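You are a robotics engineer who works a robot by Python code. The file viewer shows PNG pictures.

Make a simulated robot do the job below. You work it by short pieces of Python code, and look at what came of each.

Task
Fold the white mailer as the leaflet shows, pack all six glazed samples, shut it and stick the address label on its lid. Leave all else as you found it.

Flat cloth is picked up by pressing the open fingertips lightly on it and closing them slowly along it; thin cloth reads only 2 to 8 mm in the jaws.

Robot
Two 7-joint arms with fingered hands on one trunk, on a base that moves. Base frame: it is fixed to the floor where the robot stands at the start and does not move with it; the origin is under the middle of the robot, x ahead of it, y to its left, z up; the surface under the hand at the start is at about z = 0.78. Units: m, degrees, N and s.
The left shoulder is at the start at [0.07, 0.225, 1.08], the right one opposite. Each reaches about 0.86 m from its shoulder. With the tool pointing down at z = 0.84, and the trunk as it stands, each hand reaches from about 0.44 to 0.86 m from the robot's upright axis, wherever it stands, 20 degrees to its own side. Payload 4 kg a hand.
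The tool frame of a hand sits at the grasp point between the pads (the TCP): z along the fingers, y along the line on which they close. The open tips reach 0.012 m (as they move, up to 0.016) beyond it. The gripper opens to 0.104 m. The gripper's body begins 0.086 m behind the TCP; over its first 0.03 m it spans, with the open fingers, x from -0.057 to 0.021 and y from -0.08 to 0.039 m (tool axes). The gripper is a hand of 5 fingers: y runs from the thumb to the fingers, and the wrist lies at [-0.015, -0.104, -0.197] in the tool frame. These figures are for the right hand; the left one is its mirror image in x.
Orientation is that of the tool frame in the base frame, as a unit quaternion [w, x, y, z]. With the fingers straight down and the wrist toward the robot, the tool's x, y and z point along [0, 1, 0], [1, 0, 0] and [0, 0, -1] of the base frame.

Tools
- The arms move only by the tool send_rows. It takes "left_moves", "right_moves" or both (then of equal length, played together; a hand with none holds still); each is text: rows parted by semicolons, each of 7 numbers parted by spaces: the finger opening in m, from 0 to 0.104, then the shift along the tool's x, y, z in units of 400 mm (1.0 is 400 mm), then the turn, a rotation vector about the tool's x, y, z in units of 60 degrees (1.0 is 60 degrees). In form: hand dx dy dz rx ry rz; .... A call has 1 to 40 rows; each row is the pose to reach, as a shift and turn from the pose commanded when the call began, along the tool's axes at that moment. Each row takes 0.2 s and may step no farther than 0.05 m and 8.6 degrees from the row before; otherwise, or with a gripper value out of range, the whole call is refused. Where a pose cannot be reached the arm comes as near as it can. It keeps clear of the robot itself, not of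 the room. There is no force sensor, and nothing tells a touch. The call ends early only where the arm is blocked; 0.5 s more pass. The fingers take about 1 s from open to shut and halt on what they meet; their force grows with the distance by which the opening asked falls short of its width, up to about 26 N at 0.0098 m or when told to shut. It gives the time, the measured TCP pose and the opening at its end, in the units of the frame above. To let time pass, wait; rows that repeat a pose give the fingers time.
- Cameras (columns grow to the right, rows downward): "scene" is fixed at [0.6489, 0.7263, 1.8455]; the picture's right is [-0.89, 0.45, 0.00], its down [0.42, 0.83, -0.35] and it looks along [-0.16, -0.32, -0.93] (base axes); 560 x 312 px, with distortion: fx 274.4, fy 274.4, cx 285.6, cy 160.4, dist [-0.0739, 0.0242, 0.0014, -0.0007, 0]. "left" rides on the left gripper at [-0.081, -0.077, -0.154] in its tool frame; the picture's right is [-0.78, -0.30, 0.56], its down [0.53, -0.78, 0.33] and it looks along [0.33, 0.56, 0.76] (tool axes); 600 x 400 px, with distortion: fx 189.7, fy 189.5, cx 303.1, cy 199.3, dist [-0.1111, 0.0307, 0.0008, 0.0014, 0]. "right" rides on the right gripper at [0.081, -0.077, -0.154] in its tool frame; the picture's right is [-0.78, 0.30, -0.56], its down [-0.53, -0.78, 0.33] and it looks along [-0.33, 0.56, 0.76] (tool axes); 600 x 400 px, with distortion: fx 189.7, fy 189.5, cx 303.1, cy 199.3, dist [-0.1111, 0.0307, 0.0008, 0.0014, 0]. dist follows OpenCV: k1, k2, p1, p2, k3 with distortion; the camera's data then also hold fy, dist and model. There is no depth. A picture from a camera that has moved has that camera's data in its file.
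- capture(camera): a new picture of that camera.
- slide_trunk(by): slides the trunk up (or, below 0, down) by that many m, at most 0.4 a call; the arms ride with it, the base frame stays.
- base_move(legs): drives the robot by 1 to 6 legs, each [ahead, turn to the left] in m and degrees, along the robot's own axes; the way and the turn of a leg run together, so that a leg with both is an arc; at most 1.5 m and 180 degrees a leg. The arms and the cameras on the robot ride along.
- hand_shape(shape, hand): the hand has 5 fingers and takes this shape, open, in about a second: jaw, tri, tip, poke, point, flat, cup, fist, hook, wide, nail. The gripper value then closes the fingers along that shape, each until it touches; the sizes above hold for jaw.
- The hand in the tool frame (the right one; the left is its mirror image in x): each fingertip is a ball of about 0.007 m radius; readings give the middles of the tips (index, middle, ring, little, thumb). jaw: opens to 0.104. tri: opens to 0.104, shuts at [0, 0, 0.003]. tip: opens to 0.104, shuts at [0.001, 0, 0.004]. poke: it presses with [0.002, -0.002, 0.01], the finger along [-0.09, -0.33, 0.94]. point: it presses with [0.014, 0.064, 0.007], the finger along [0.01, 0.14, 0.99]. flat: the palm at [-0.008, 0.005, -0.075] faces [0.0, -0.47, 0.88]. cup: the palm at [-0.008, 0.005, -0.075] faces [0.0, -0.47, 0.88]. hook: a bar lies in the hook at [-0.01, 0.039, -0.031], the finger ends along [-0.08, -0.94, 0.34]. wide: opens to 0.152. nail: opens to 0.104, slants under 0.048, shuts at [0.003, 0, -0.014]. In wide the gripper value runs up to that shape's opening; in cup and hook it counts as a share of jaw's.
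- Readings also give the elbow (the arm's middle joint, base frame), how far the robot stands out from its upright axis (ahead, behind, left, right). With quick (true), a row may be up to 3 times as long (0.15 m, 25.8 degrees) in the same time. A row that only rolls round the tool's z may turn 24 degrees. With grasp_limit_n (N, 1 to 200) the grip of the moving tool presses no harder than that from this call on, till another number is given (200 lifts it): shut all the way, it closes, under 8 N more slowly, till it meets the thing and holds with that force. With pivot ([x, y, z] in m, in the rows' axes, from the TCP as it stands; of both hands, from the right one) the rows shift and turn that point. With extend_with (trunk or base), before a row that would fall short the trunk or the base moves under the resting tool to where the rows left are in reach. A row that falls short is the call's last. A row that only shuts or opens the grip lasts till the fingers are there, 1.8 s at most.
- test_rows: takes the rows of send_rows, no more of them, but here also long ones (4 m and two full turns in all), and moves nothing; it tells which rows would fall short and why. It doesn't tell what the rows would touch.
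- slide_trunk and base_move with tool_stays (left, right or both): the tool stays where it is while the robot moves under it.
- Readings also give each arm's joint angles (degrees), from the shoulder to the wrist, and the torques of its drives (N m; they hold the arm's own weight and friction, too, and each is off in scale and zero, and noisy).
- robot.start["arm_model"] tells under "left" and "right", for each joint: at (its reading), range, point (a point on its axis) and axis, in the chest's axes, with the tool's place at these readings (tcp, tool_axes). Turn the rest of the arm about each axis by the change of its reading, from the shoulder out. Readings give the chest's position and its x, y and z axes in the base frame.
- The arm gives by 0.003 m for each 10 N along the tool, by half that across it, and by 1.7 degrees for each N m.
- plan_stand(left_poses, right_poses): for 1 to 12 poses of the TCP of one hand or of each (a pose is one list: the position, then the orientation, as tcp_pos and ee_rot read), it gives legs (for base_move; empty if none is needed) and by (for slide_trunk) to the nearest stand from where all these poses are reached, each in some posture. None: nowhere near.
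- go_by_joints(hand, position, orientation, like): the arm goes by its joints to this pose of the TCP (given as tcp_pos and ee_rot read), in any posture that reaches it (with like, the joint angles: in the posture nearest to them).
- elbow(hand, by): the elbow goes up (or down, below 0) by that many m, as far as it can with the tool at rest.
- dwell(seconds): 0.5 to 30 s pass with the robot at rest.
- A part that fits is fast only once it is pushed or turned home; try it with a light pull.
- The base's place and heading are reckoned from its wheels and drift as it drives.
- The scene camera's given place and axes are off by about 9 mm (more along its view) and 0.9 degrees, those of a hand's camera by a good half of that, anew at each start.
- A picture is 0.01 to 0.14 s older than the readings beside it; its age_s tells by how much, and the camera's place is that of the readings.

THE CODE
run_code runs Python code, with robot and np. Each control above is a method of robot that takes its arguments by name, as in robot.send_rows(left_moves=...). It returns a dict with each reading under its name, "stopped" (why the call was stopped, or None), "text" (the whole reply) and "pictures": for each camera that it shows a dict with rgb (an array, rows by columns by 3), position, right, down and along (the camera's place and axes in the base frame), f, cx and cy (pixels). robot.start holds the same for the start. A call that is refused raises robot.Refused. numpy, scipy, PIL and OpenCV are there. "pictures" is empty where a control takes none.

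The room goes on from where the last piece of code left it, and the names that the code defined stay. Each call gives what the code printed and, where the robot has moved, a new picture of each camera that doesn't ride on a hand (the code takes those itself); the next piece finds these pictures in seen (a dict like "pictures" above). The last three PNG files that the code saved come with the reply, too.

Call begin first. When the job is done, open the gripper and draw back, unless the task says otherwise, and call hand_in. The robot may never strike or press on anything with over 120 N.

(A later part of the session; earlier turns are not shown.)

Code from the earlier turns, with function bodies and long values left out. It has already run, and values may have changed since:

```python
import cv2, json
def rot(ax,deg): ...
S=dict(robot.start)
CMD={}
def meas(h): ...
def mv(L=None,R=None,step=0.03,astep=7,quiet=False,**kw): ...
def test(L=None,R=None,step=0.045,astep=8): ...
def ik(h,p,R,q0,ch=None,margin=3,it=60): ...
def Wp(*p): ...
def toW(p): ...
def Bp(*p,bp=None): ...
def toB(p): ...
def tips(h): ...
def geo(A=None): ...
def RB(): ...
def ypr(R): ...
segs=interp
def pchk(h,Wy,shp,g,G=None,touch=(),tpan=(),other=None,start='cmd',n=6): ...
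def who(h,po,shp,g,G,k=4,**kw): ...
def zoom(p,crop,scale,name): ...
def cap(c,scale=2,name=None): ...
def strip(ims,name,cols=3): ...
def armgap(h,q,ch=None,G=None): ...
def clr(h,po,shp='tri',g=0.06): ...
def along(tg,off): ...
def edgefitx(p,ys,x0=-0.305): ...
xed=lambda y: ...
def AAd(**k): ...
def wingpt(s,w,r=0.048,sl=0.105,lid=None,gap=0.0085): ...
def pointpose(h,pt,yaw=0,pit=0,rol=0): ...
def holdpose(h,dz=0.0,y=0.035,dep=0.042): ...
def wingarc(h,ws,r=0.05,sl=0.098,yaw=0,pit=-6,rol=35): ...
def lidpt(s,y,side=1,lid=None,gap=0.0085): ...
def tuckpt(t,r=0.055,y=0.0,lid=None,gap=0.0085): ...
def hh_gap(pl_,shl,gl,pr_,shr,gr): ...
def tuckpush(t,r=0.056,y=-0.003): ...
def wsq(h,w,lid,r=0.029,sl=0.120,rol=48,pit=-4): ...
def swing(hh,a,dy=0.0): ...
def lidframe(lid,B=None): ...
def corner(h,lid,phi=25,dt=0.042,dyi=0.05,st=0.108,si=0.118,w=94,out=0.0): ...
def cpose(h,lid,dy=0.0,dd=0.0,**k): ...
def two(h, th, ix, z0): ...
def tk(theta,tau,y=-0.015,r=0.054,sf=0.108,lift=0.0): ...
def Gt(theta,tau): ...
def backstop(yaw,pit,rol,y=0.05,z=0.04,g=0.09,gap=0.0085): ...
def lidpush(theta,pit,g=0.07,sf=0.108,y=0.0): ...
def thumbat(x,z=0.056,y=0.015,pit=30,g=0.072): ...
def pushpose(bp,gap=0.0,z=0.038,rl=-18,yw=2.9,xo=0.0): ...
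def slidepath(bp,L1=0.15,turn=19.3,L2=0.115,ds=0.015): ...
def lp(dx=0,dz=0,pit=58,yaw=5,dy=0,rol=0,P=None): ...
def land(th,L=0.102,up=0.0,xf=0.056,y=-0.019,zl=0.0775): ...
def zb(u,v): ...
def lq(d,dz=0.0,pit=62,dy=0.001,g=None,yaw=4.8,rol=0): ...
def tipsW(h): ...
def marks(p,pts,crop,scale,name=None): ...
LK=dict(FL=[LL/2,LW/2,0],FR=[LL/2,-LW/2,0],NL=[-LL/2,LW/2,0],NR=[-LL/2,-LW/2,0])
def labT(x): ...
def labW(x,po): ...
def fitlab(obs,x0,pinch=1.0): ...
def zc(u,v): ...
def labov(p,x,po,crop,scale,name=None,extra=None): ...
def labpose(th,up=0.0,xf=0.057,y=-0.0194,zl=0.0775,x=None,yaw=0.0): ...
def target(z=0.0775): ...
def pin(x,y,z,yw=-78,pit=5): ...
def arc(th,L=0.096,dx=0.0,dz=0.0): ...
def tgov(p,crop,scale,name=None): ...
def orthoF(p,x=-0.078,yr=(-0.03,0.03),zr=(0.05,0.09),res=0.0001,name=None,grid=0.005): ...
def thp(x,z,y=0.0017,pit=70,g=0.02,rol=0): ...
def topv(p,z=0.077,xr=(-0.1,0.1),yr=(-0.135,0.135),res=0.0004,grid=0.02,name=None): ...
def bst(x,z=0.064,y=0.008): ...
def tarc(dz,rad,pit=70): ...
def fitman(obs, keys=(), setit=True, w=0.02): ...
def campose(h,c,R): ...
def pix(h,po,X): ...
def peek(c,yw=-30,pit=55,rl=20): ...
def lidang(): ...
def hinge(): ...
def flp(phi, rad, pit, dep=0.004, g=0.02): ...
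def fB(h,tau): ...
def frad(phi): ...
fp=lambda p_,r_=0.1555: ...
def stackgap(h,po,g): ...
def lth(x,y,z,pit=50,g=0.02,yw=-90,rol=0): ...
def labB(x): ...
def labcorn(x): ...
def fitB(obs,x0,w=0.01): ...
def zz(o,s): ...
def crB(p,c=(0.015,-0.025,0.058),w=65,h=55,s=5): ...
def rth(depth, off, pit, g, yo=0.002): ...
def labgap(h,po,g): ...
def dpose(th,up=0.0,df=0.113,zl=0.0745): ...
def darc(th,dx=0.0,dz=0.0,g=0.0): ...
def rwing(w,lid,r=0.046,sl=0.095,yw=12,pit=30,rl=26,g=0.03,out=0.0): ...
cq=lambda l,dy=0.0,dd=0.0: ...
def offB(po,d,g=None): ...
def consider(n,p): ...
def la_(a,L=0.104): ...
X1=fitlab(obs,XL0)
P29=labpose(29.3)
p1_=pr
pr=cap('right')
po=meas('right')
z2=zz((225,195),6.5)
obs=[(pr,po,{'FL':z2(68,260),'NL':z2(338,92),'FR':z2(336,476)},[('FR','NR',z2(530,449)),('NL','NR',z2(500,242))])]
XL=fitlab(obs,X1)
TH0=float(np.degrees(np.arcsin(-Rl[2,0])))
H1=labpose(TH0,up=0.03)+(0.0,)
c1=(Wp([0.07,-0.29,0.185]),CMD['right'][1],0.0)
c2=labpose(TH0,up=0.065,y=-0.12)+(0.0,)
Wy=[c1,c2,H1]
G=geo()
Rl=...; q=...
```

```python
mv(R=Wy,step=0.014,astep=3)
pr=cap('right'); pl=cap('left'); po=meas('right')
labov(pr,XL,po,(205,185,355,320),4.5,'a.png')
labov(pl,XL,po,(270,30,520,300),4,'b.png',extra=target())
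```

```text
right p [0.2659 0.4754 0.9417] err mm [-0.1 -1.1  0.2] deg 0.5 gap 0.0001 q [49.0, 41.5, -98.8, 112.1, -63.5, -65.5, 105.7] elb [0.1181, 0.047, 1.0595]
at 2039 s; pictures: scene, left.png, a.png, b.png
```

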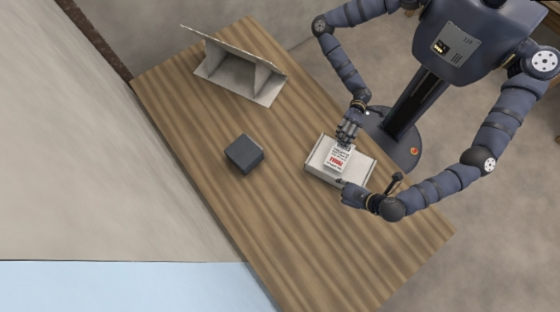

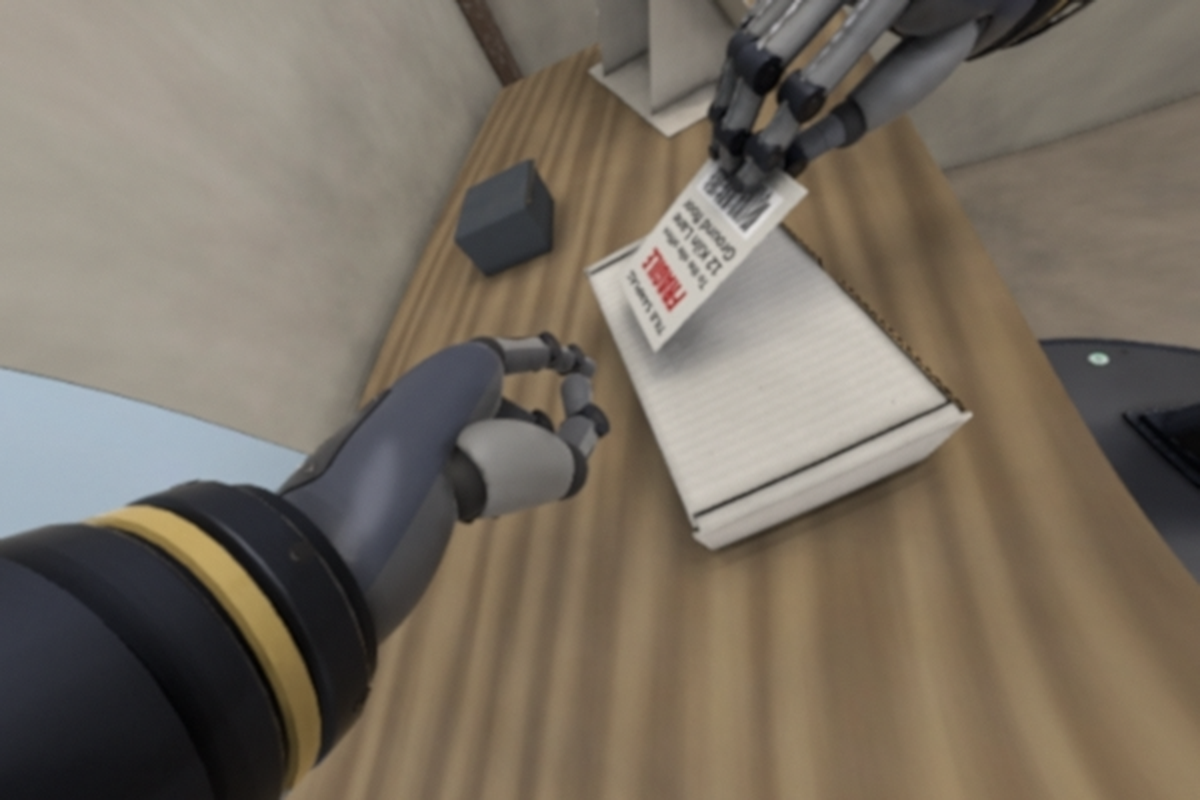

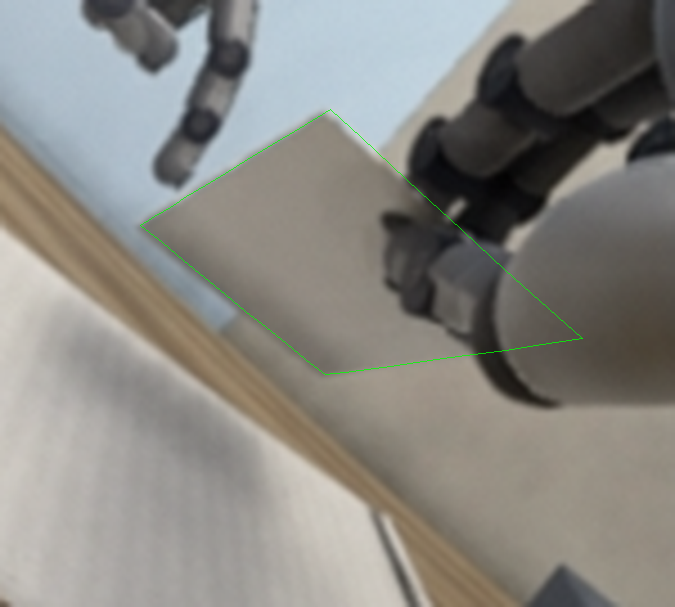

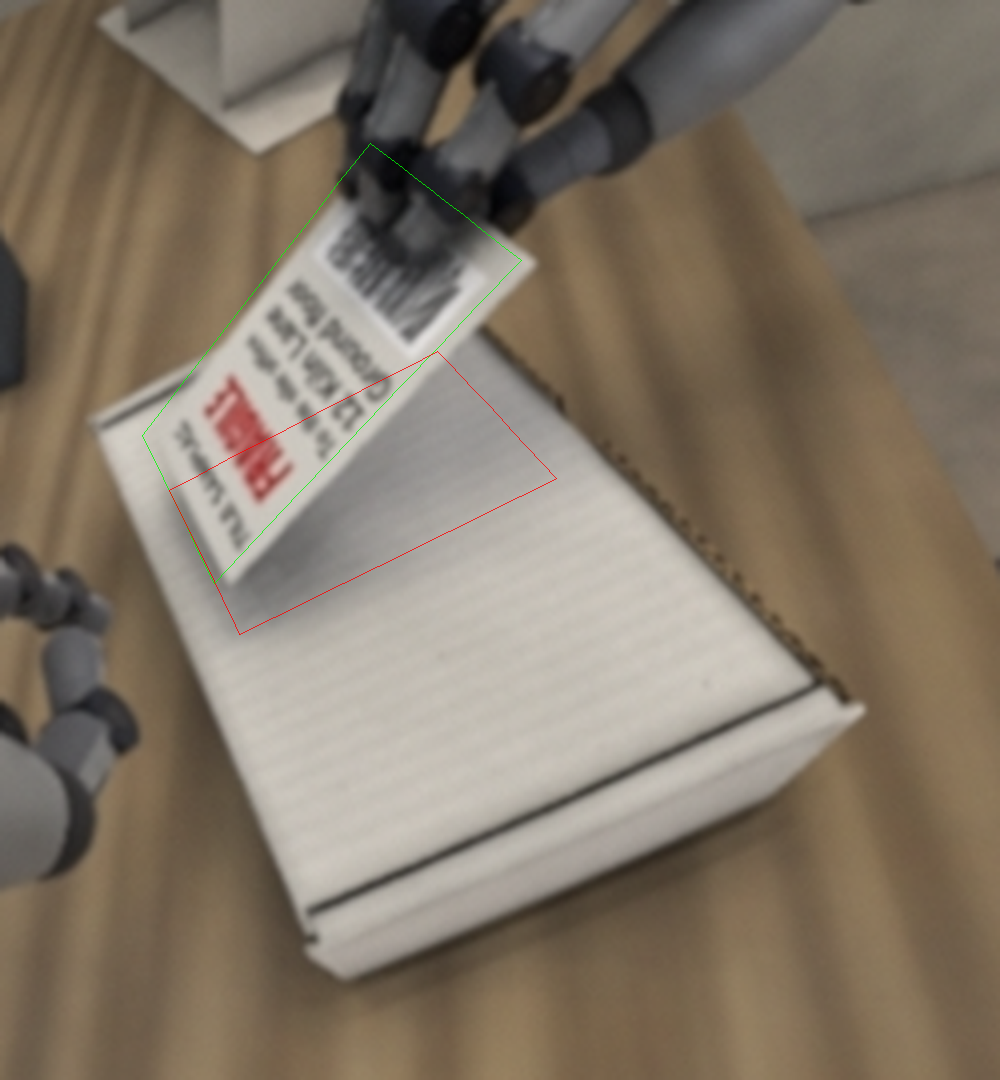

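```python
zl_=zz((270,30),4)
obs=[(pr,po,{'FL':zc(139,225),'NL':zc(326,110),'FR':zc(324,376)},[('FR','NR',zc(470,355))]),
     (pl,po,{'FL':zl_(231,587),'NL':zl_(538,263)},[('FR','NR',zl_(340,208))])]
XL=fitlab(obs,XL)
H2=labpose(TH0,up=0.008)+(0.0,)
mv(R=[H2],step=0.006,astep=2)
pr=cap('right'); pl=cap('left'); po=meas('right')
labov(pr,XL,po,(205,185,355,320),4.5,'a.png')
labov(pl,XL,po,(280,70,440,220),7,'b.png',extra=target())
topv(pl,0.0775,name='c.png')
```

```text
x [ 2.2 -3.1 47.7 10.4  2.5  1.5] res [-1.2 -0.  -0.7 -0.5 -0.5  0.1 -0.6 -1.1 -0.8  0.4 -0.5  1.5  1.4]
pinch in label frame [-44.9  -0.3   2.9]
right p [0.2702 0.4745 0.9204] err mm [ 0.2 -2.2  0.1] deg 0.3 gap 0.0001 q [47.5, 40.5, -99.0, 108.3, -65.7, -64.8, 108.4] elb [0.1113, 0.0489, 1.0483]
at 2040 s; pictures: scene, a.png, b.png, c.png
```

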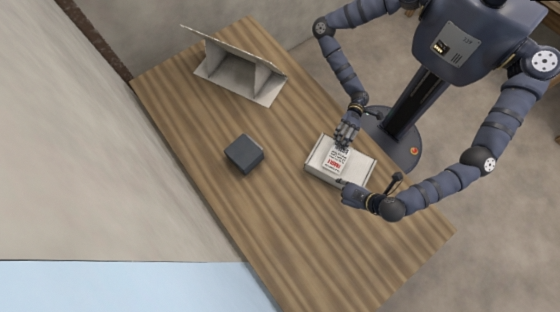

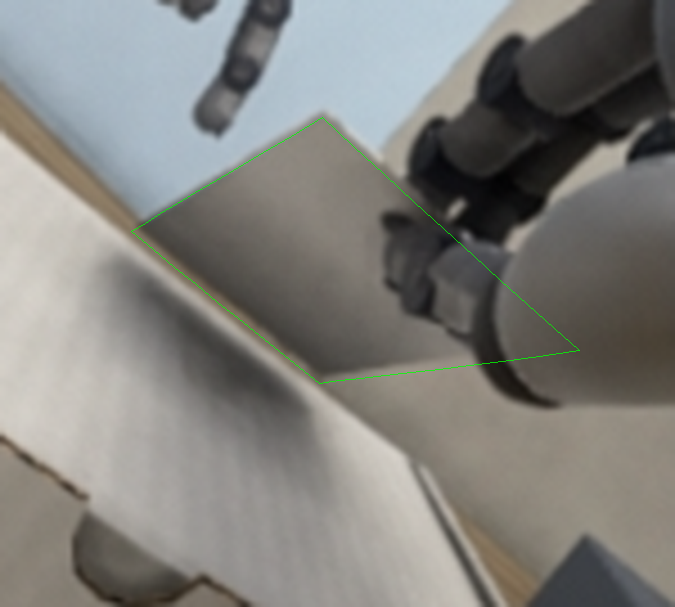

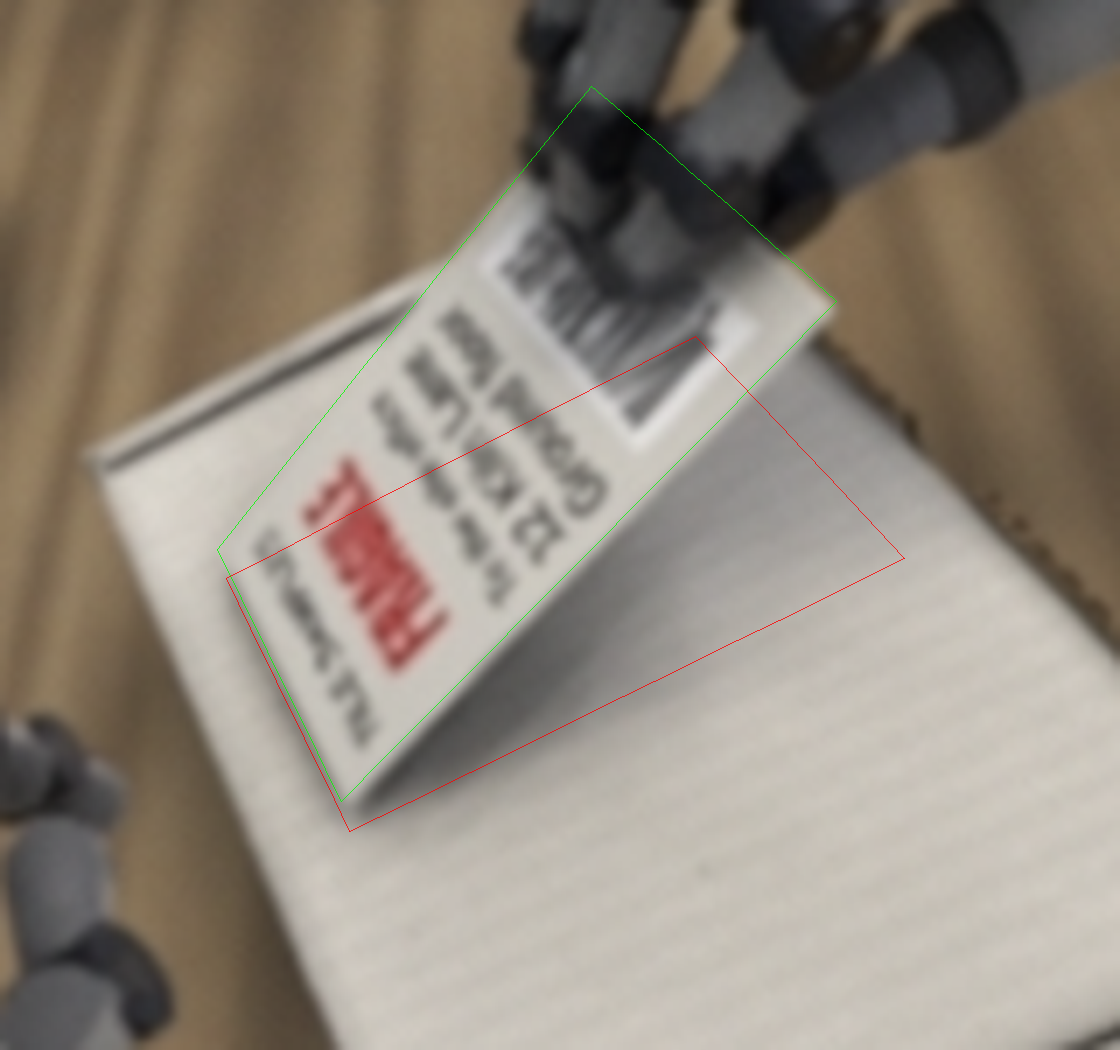

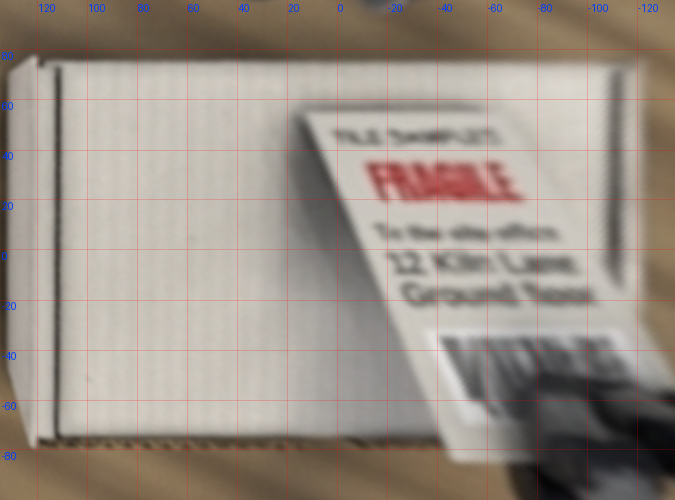

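```python
XF=0.0585; YF=-0.019
H3=labpose(TH0,up=0.0,xf=XF,y=YF)+(0.0,)
mv(R=[labpose(TH0,up=0.003,xf=XF,y=YF)+(0.0,),H3],step=0.002,astep=2)
P29=H3[:2]
def arc(th,L=0.104,dx=0.0,dz=0.0,dy=0.0,g=0.0):
    a,b=np.radians(th),np.radians(TH0)
    return (P29[0]+RB()@np.array([-L*(np.cos(a)-np.cos(b))+dx,dy,L*(np.sin(a)-np.sin(b))+dz]),P29[1],g)
mv(R=[arc(29)],step=0.002)
pr=cap('right'); pl=cap('left'); po=meas('right')
zoom(pr,(205,185,355,320),4.5,'a.png')
tgov(pl,(280,70,440,220),7,'b.png')
topv(pl,0.0775,res=0.00025,grid=0.02,name='c.png')
```

```text
right p [0.2713 0.4767 0.9115] err mm [ 0.3 -1.2 -0.8] deg 0.3 gap 0.0001 q [47.9, 39.6, -100.5, 106.8, -66.2, -65.6, 109.7] elb [0.1136, 0.0516, 1.0484]
right p [0.2704 0.476  0.9106] err mm [ 0.6 -1.1  0.9] deg 0.3 gap 0.0001 q [47.7, 39.6, -100.5, 106.4, -66.5, -65.7, 110.0] elb [0.1161, 0.0519, 1.0485]
at 2042 s; pictures: scene, a.png, b.png, c.png
```

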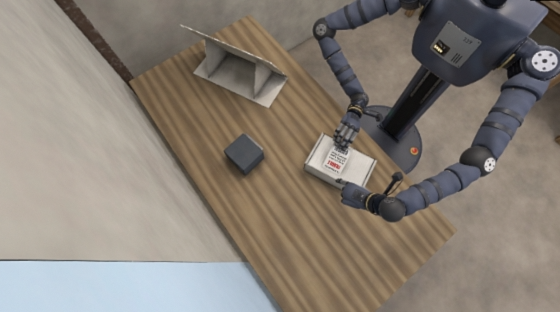

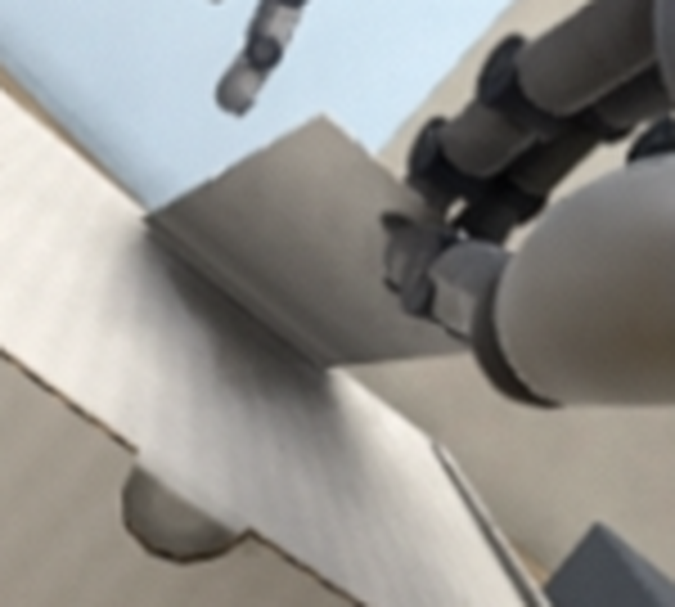

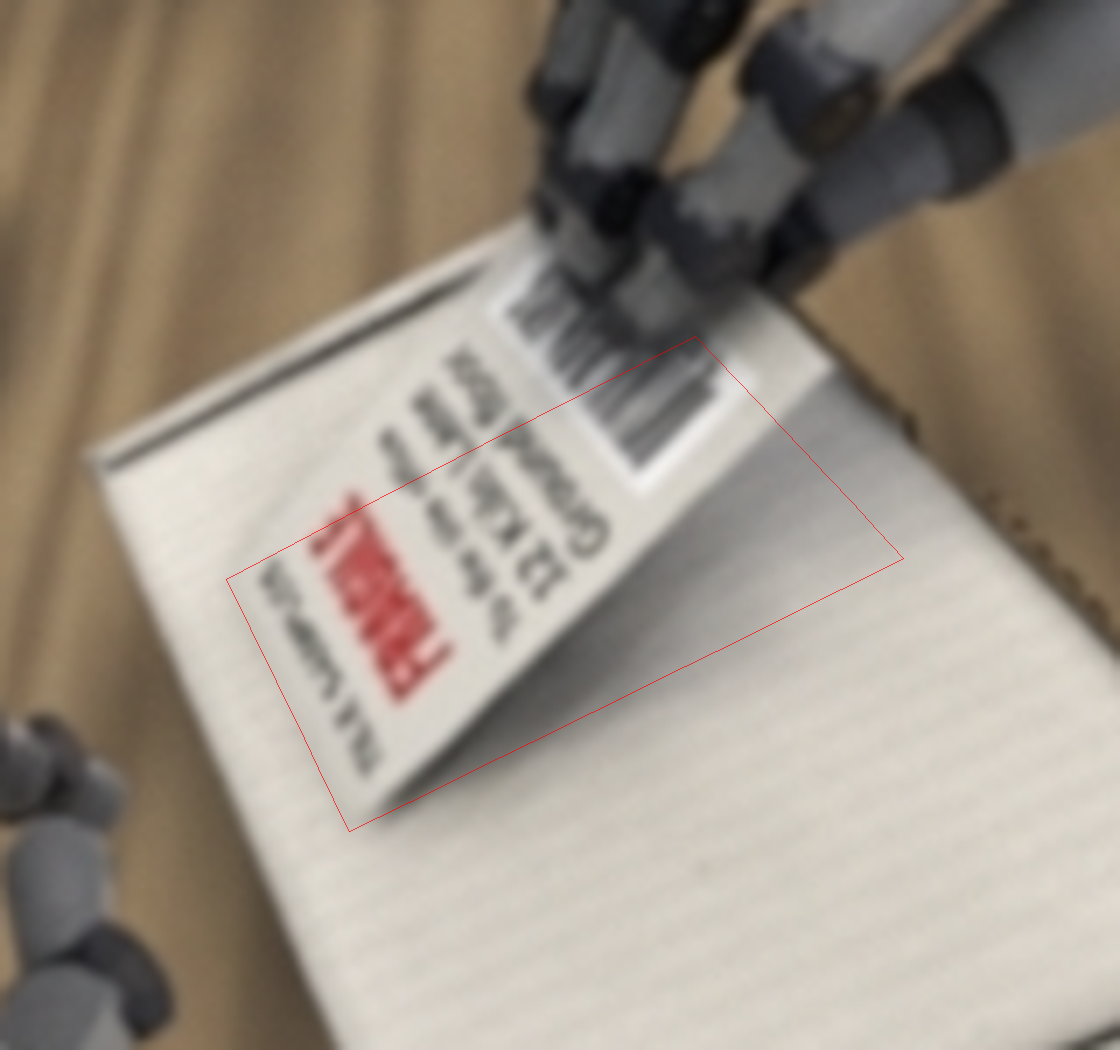

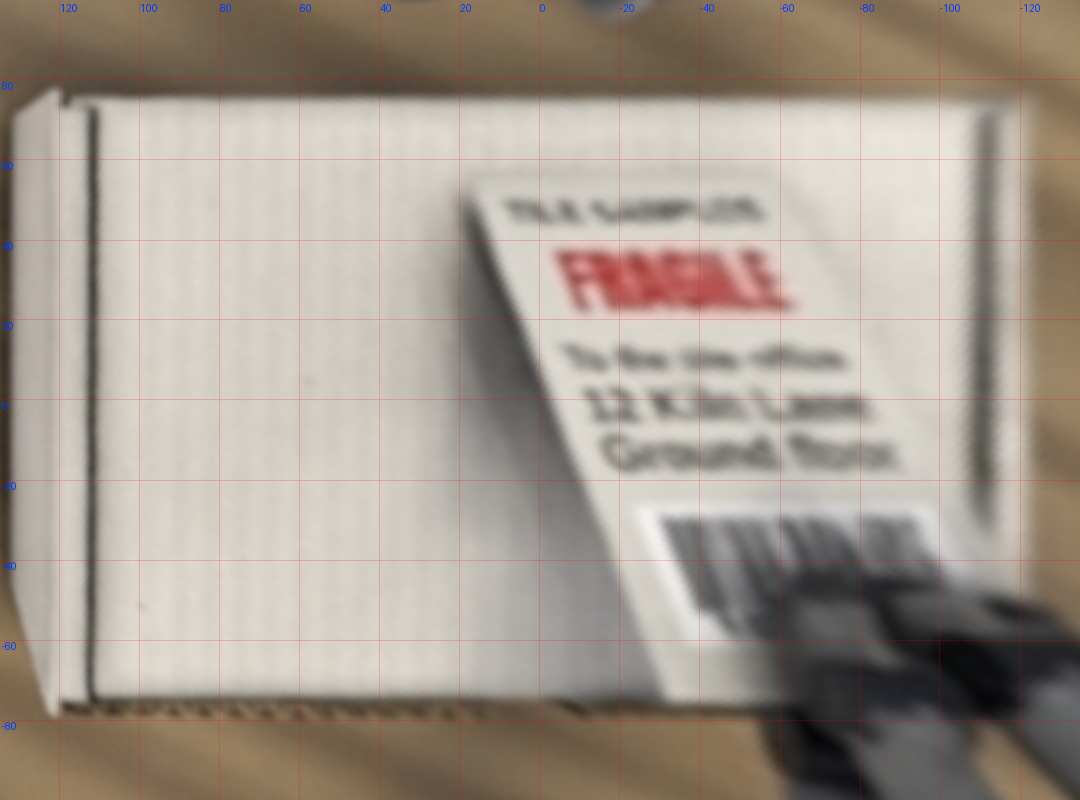

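```python
mv(R=[arc(t) for t in (27,25,23,21)],step=0.004)
pl1=cap('left')
mv(R=[arc(t) for t in (19,17,15,13.5)],step=0.004)
pr=cap('right'); pl=cap('left')
print(tips('right').round(1))
zoom(pr,(190,165,355,320),5,'a.png')
tgov(pl,(280,70,440,220),7,'b.png')
strip([topv(p,0.0775,xr=(-0.1,0.09),yr=(-0.125,0.05),res=0.0003,grid=0.02) for p in (pl1,pl)],'c.png',2)
```

```text
right p [0.2642 0.4732 0.897 ] err mm [-0.4 -0.6  0.4] deg 0.3 gap 0.0001 q [46.2, 39.2, -100.9, 105.1, -68.5, -66.3, 111.2] elb [0.109, 0.0547, 1.0411]
right p [0.2614 0.4695 0.8823] err mm [ 0.2 -2.2 -1.3] deg 0.3 gap 0.0001 q [44.7, 38.7, -101.3, 103.2, -70.4, -66.9, 112.8] elb [0.103, 0.0531, 1.0368]
[[-38.3 -15.2 104. ]
 [-38.8 -30.7 106.4]
 [-41.6 -48.  107.2]
 [-50.9 -62.7 118.6]
 [-44.5 -22.3  97.8]]
at 2045 s; pictures: scene, a.png, b.png, c.png
```

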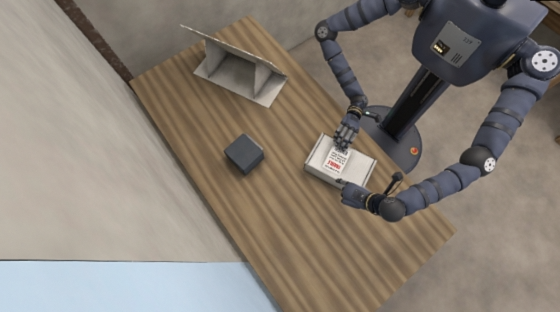

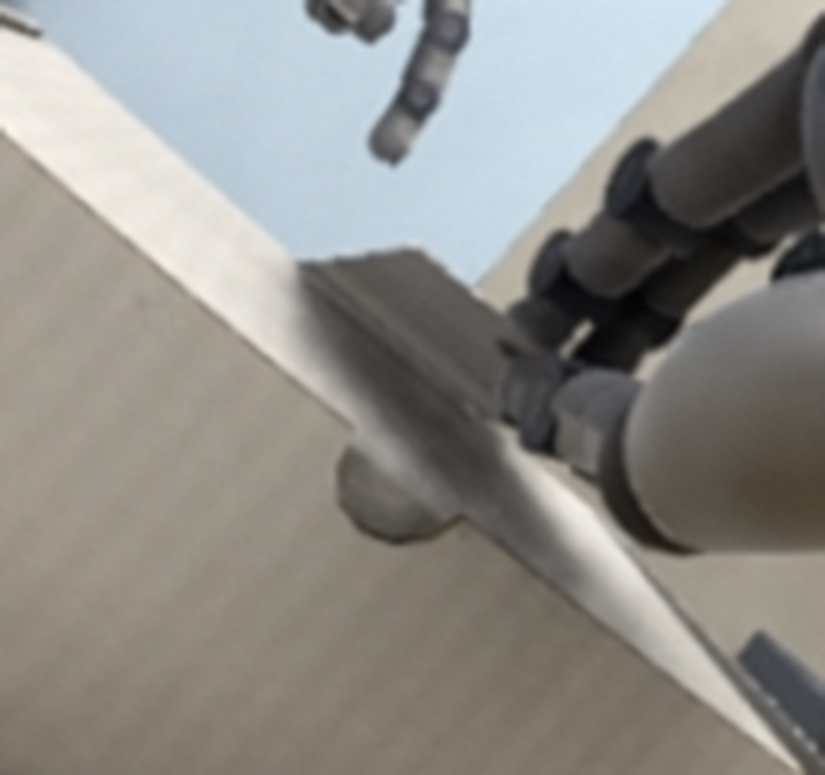

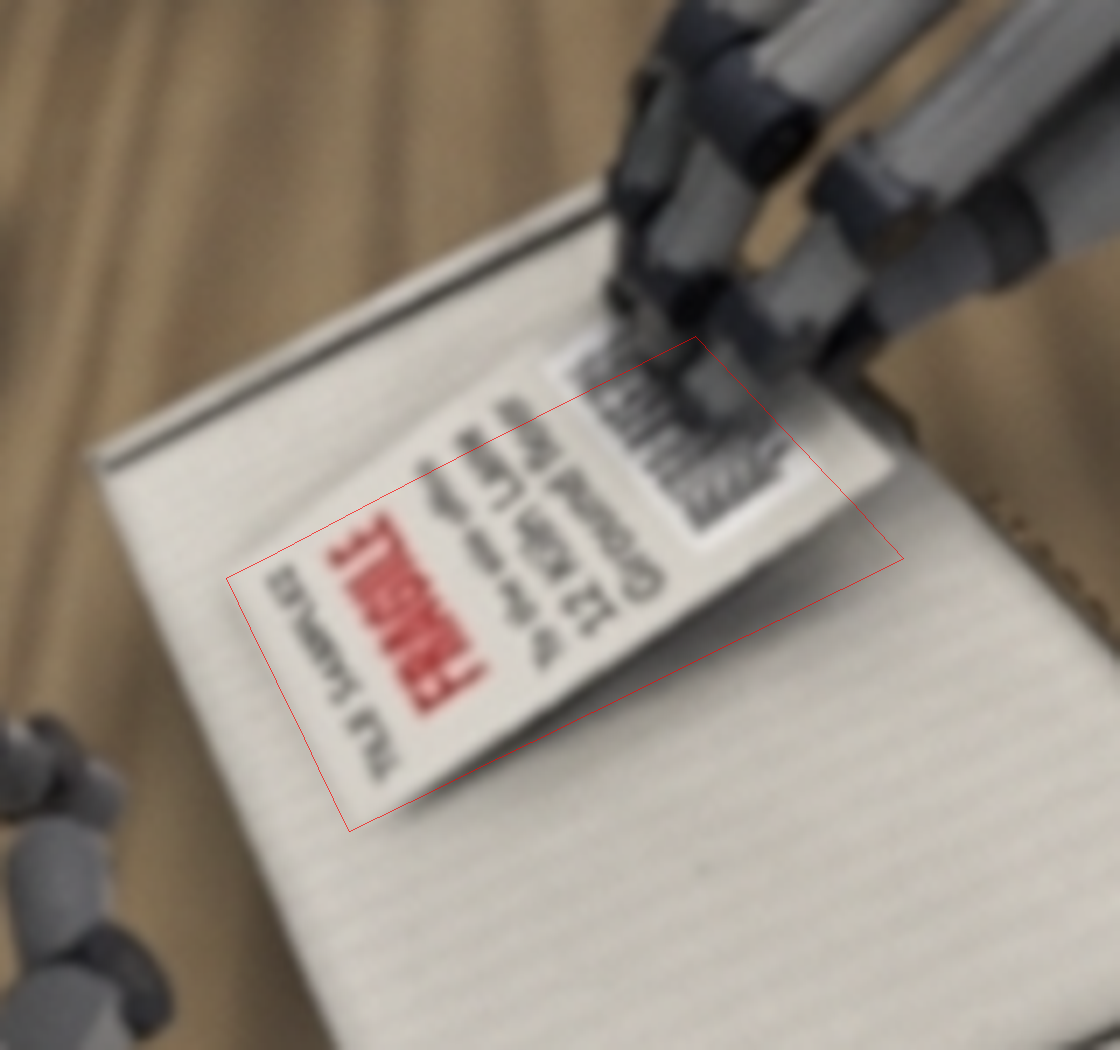

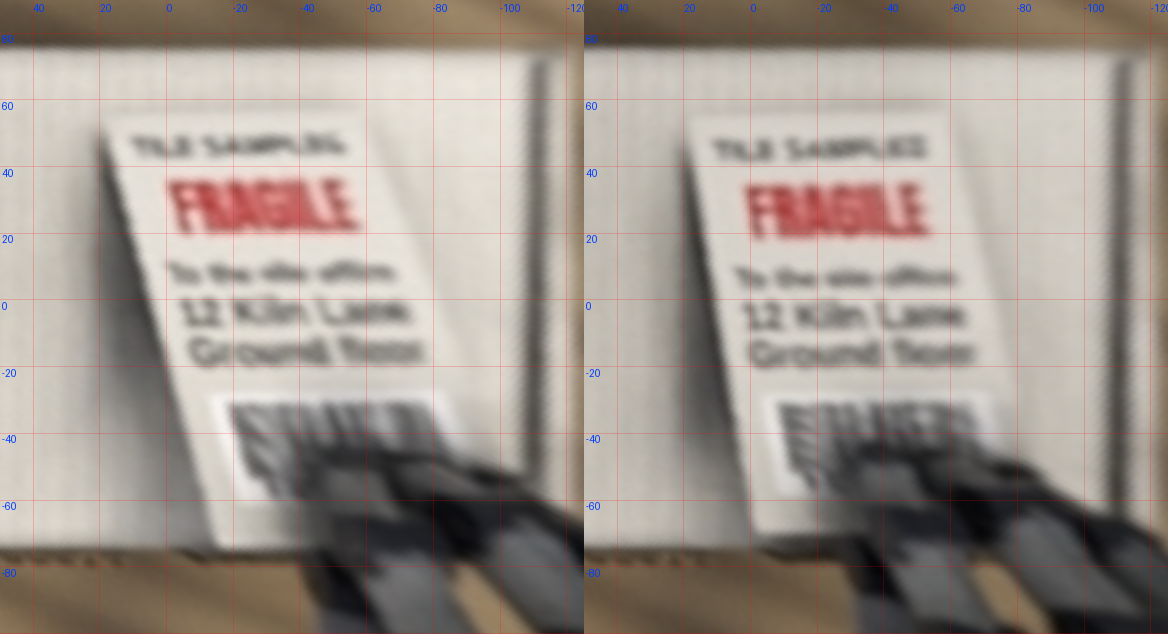

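```python
RH=P29[1].copy()
def tb(x,z,g,y=-0.021,dp=0.0):
    R=RB()@rot([0,1,0],dp)@RB().T@RH
    return (Bp(x,y,z)-R@np.array([0,-0.0078-g/2,0.0028]),R,g)
w=tb(-0.0445,0.0935,0.006); print((toB(w[0])-toB(CMD['right'][0]))*1000, np.round(ypr(tb(0,0,0,dp=10)[1]),1))
mv(R=[w],step=0.002)
mv(R=[tb(-0.0445,0.092,0.014)],step=0.002)
pr=cap('right'); pl=cap('left')
print(tips('right').round(1))
zoom(pr,(190,165,355,320),5,'a.png')
tgov(pl,(280,70,440,220),7,'b.png')
topv(pl,0.0775,xr=(-0.1,0.09),yr=(-0.125,0.05),res=0.0003,grid=0.02,name='c.png')
```

```text
[1.214  0.5072 0.603 ] [ 5.5 51.5 -9. ]
right p [0.2619 0.4724 0.885 ] err mm [-0.  -0.4  0.8] deg 0.3 gap 0.0022 q [44.8, 38.5, -101.1, 103.1, -70.1, -66.7, 112.6] elb [0.1065, 0.0572, 1.0363]
right p [0.2629 0.4743 0.8869] err mm [-0.2 -0.1  0.8] deg 0.3 gap 0.0145 q [45.0, 38.4, -100.9, 103.2, -69.8, -66.5, 112.4] elb [0.1058, 0.0575, 1.0376]
[[-30.  -10.3 116.3]
 [-30.  -25.7 119.4]
 [-31.6 -41.6 124.6]
 [-40.4 -57.3 134.3]
 [-43.9 -21.   93.3]]
at 2046 s; pictures: scene, a.png, b.png, c.png
```

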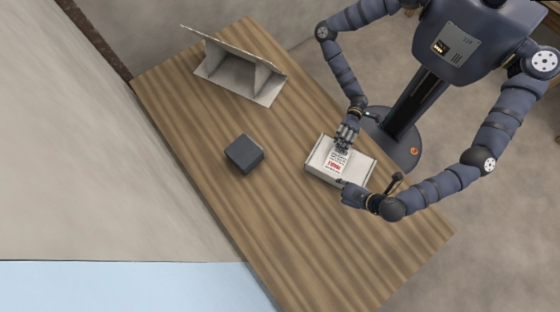

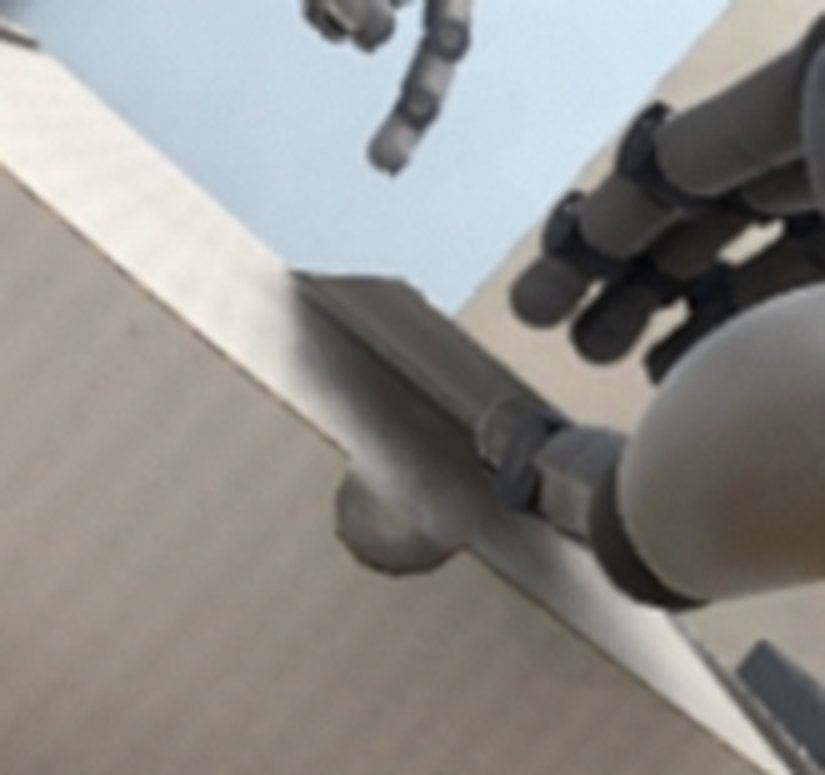

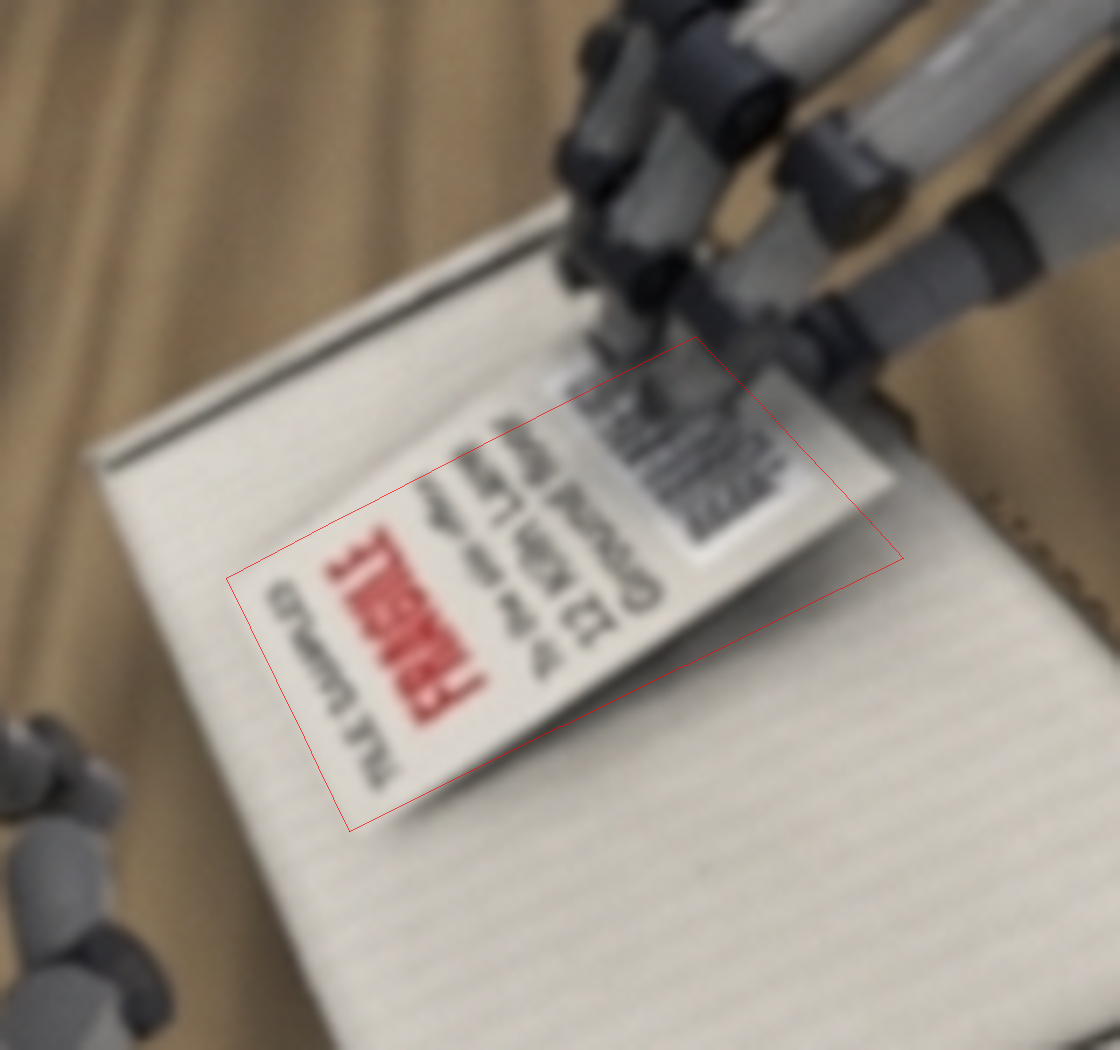

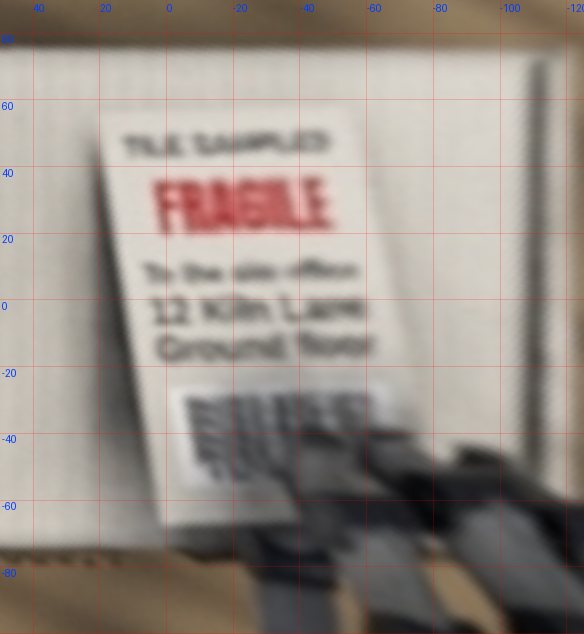

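```python
G=geo()
w1=tb(-0.0455,0.089,0.024,dp=4); w2=tb(-0.0465,0.0855,0.024,dp=8)
print(who('right',w2[:2],'jaw',0.024,G,k=5))
mv(R=[w1,w2],step=0.002,astep=2)
pl1=cap('left'); pr1=cap('right'); print(tips('right')[[0,4]].round(1))
mv(R=[tb(-0.0495,0.0855,0.024,dp=8)],step=0.001)
pr=cap('right'); pl=cap('left'); print(tips('right')[[0,4]].round(1))
strip([zoom(p,(200,175,340,300),4.5,None) for p in (pr1,pr)],'a.png',2)
tgov(pl,(280,70,440,220),7,'b.png')
strip([topv(p,0.0775,xr=(-0.1,0.09),yr=(-0.125,0.05),res=0.0003,grid=0.02) for p in (pl1,pl)],'c.png',2)
```

```text
{'ttip': 4, 't2': 5, 't1': 7, 'itip': 31, 'mtip': 34}
right p [0.2642 0.4751 0.8834] err mm [-0.8 -1.5  0.5] deg 0.4 gap 0.0212 q [46.9, 39.7, -99.4, 107.5, -58.6, -62.0, 106.1] elb [0.1133, 0.0522, 1.0487]
[[-25.2  -9.4 115.2]
 [-48.1 -22.   85.5]]
right p [0.264  0.4752 0.8841] err mm [1.5 0.2 1.2] deg 0.4 gap 0.0212 q [46.7, 39.8, -99.5, 107.7, -58.7, -62.2, 105.9] elb [0.1105, 0.0532, 1.0418]
[[-25.3  -9.2 115.9]
 [-48.2 -21.8  86.2]]
at 2048 s; pictures: scene, a.png, b.png, c.png
```

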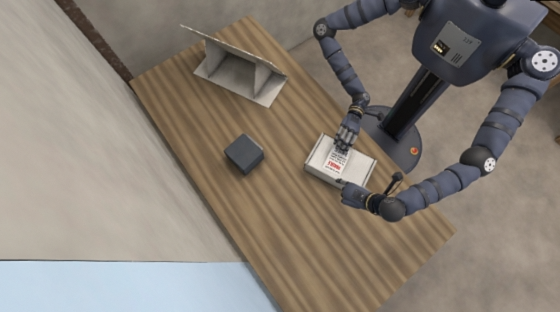

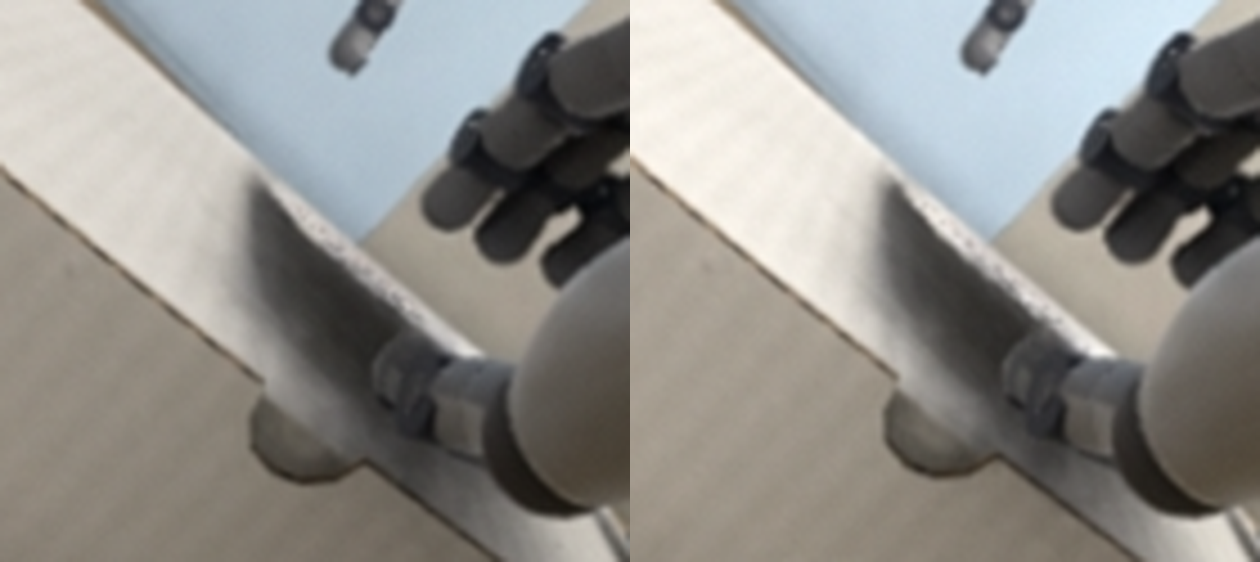

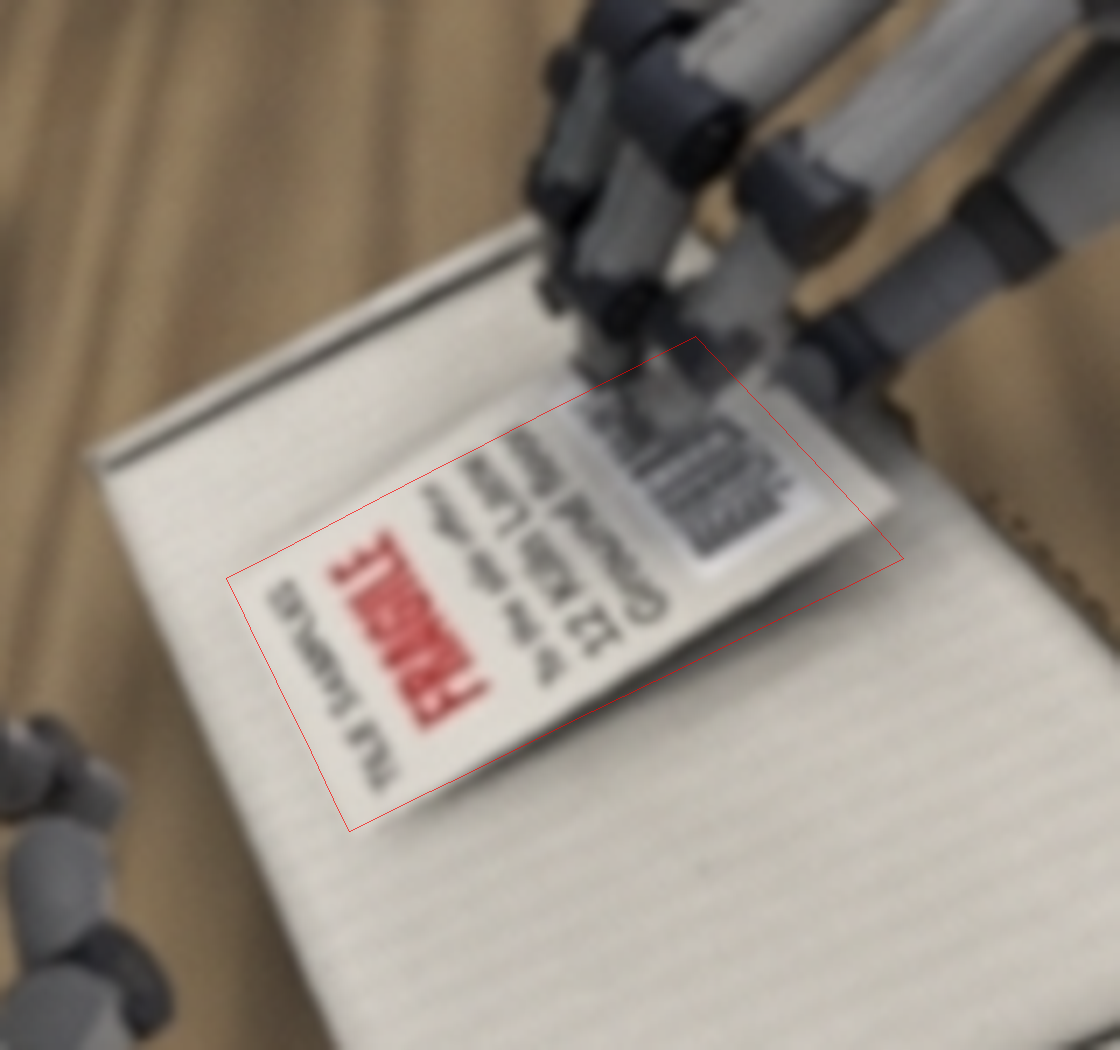

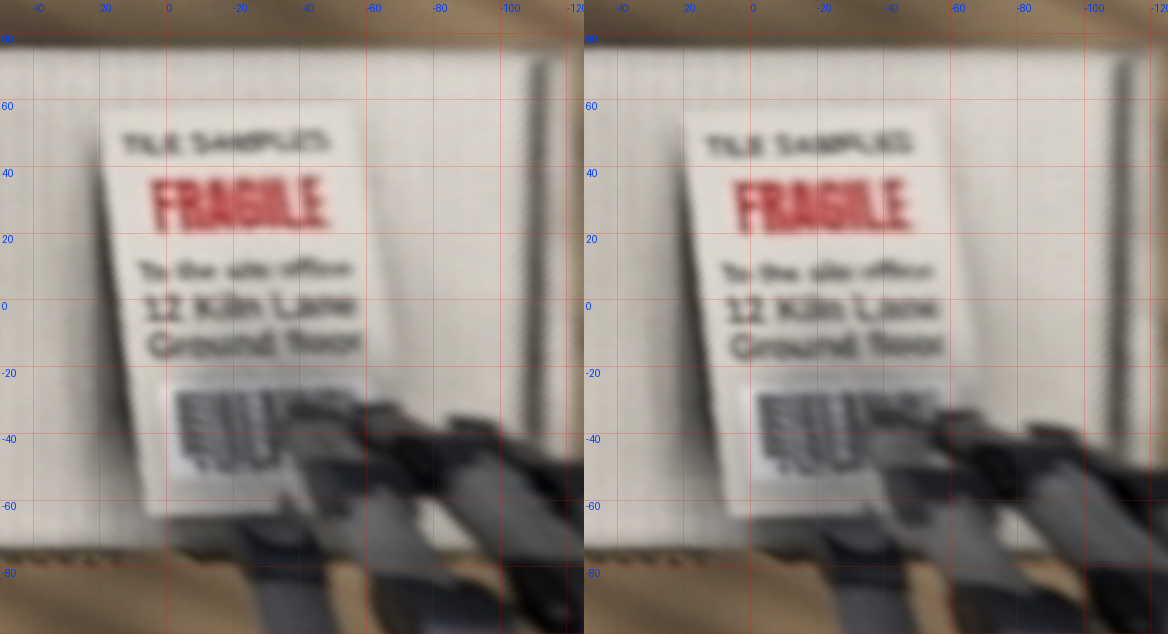

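```python
def tv(p,xr=(0.012,0.054),yr=(-0.055,0.015),res=0.0002): return np.array(topv(p,0.0785,xr=xr,yr=yr,res=res,grid=0).convert('L'),np.float32)
def lshift(pa,pb):
    A_,B_=tv(pa),tv(pb); M=np.eye(2,3,dtype=np.float32)
    cc,M=cv2.findTransformECC(A_,B_,M,cv2.MOTION_TRANSLATION,(3,100,1e-6),None,5)
    return 'label shift x %.1f y %.1f mm (match %.2f)'%(-M[1,2]*0.2,-M[0,2]*0.2,cc)
PLREF=pl1
print(lshift(PLREF,pl))
mv(R=[tb(-0.0525,0.0850,0.024,dp=8)],step=0.001)
pr=cap('right'); pl=cap('left'); print(tips('right')[[0,4]].round(1)); print(lshift(PLREF,pl))
zoom(pr,(200,175,340,300),6,'a.png')
tgov(pl,(340,80,440,170),10,'b.png')
```

```text
label shift x -0.6 y 0.2 mm (match 0.99)
right p [0.2599 0.4726 0.8832] err mm [-0.  -0.9  0.8] deg 0.5 gap 0.0212 q [47.5, 40.0, -100.9, 108.1, -58.8, -63.1, 106.5] elb [0.1129, 0.0511, 1.0473]
[[-30.2  -9.3 115. ]
 [-53.1 -21.8  85.3]]
label shift x -1.1 y 0.2 mm (match 0.99)
at 2050 s; pictures: scene, left.png, a.png, b.png
```

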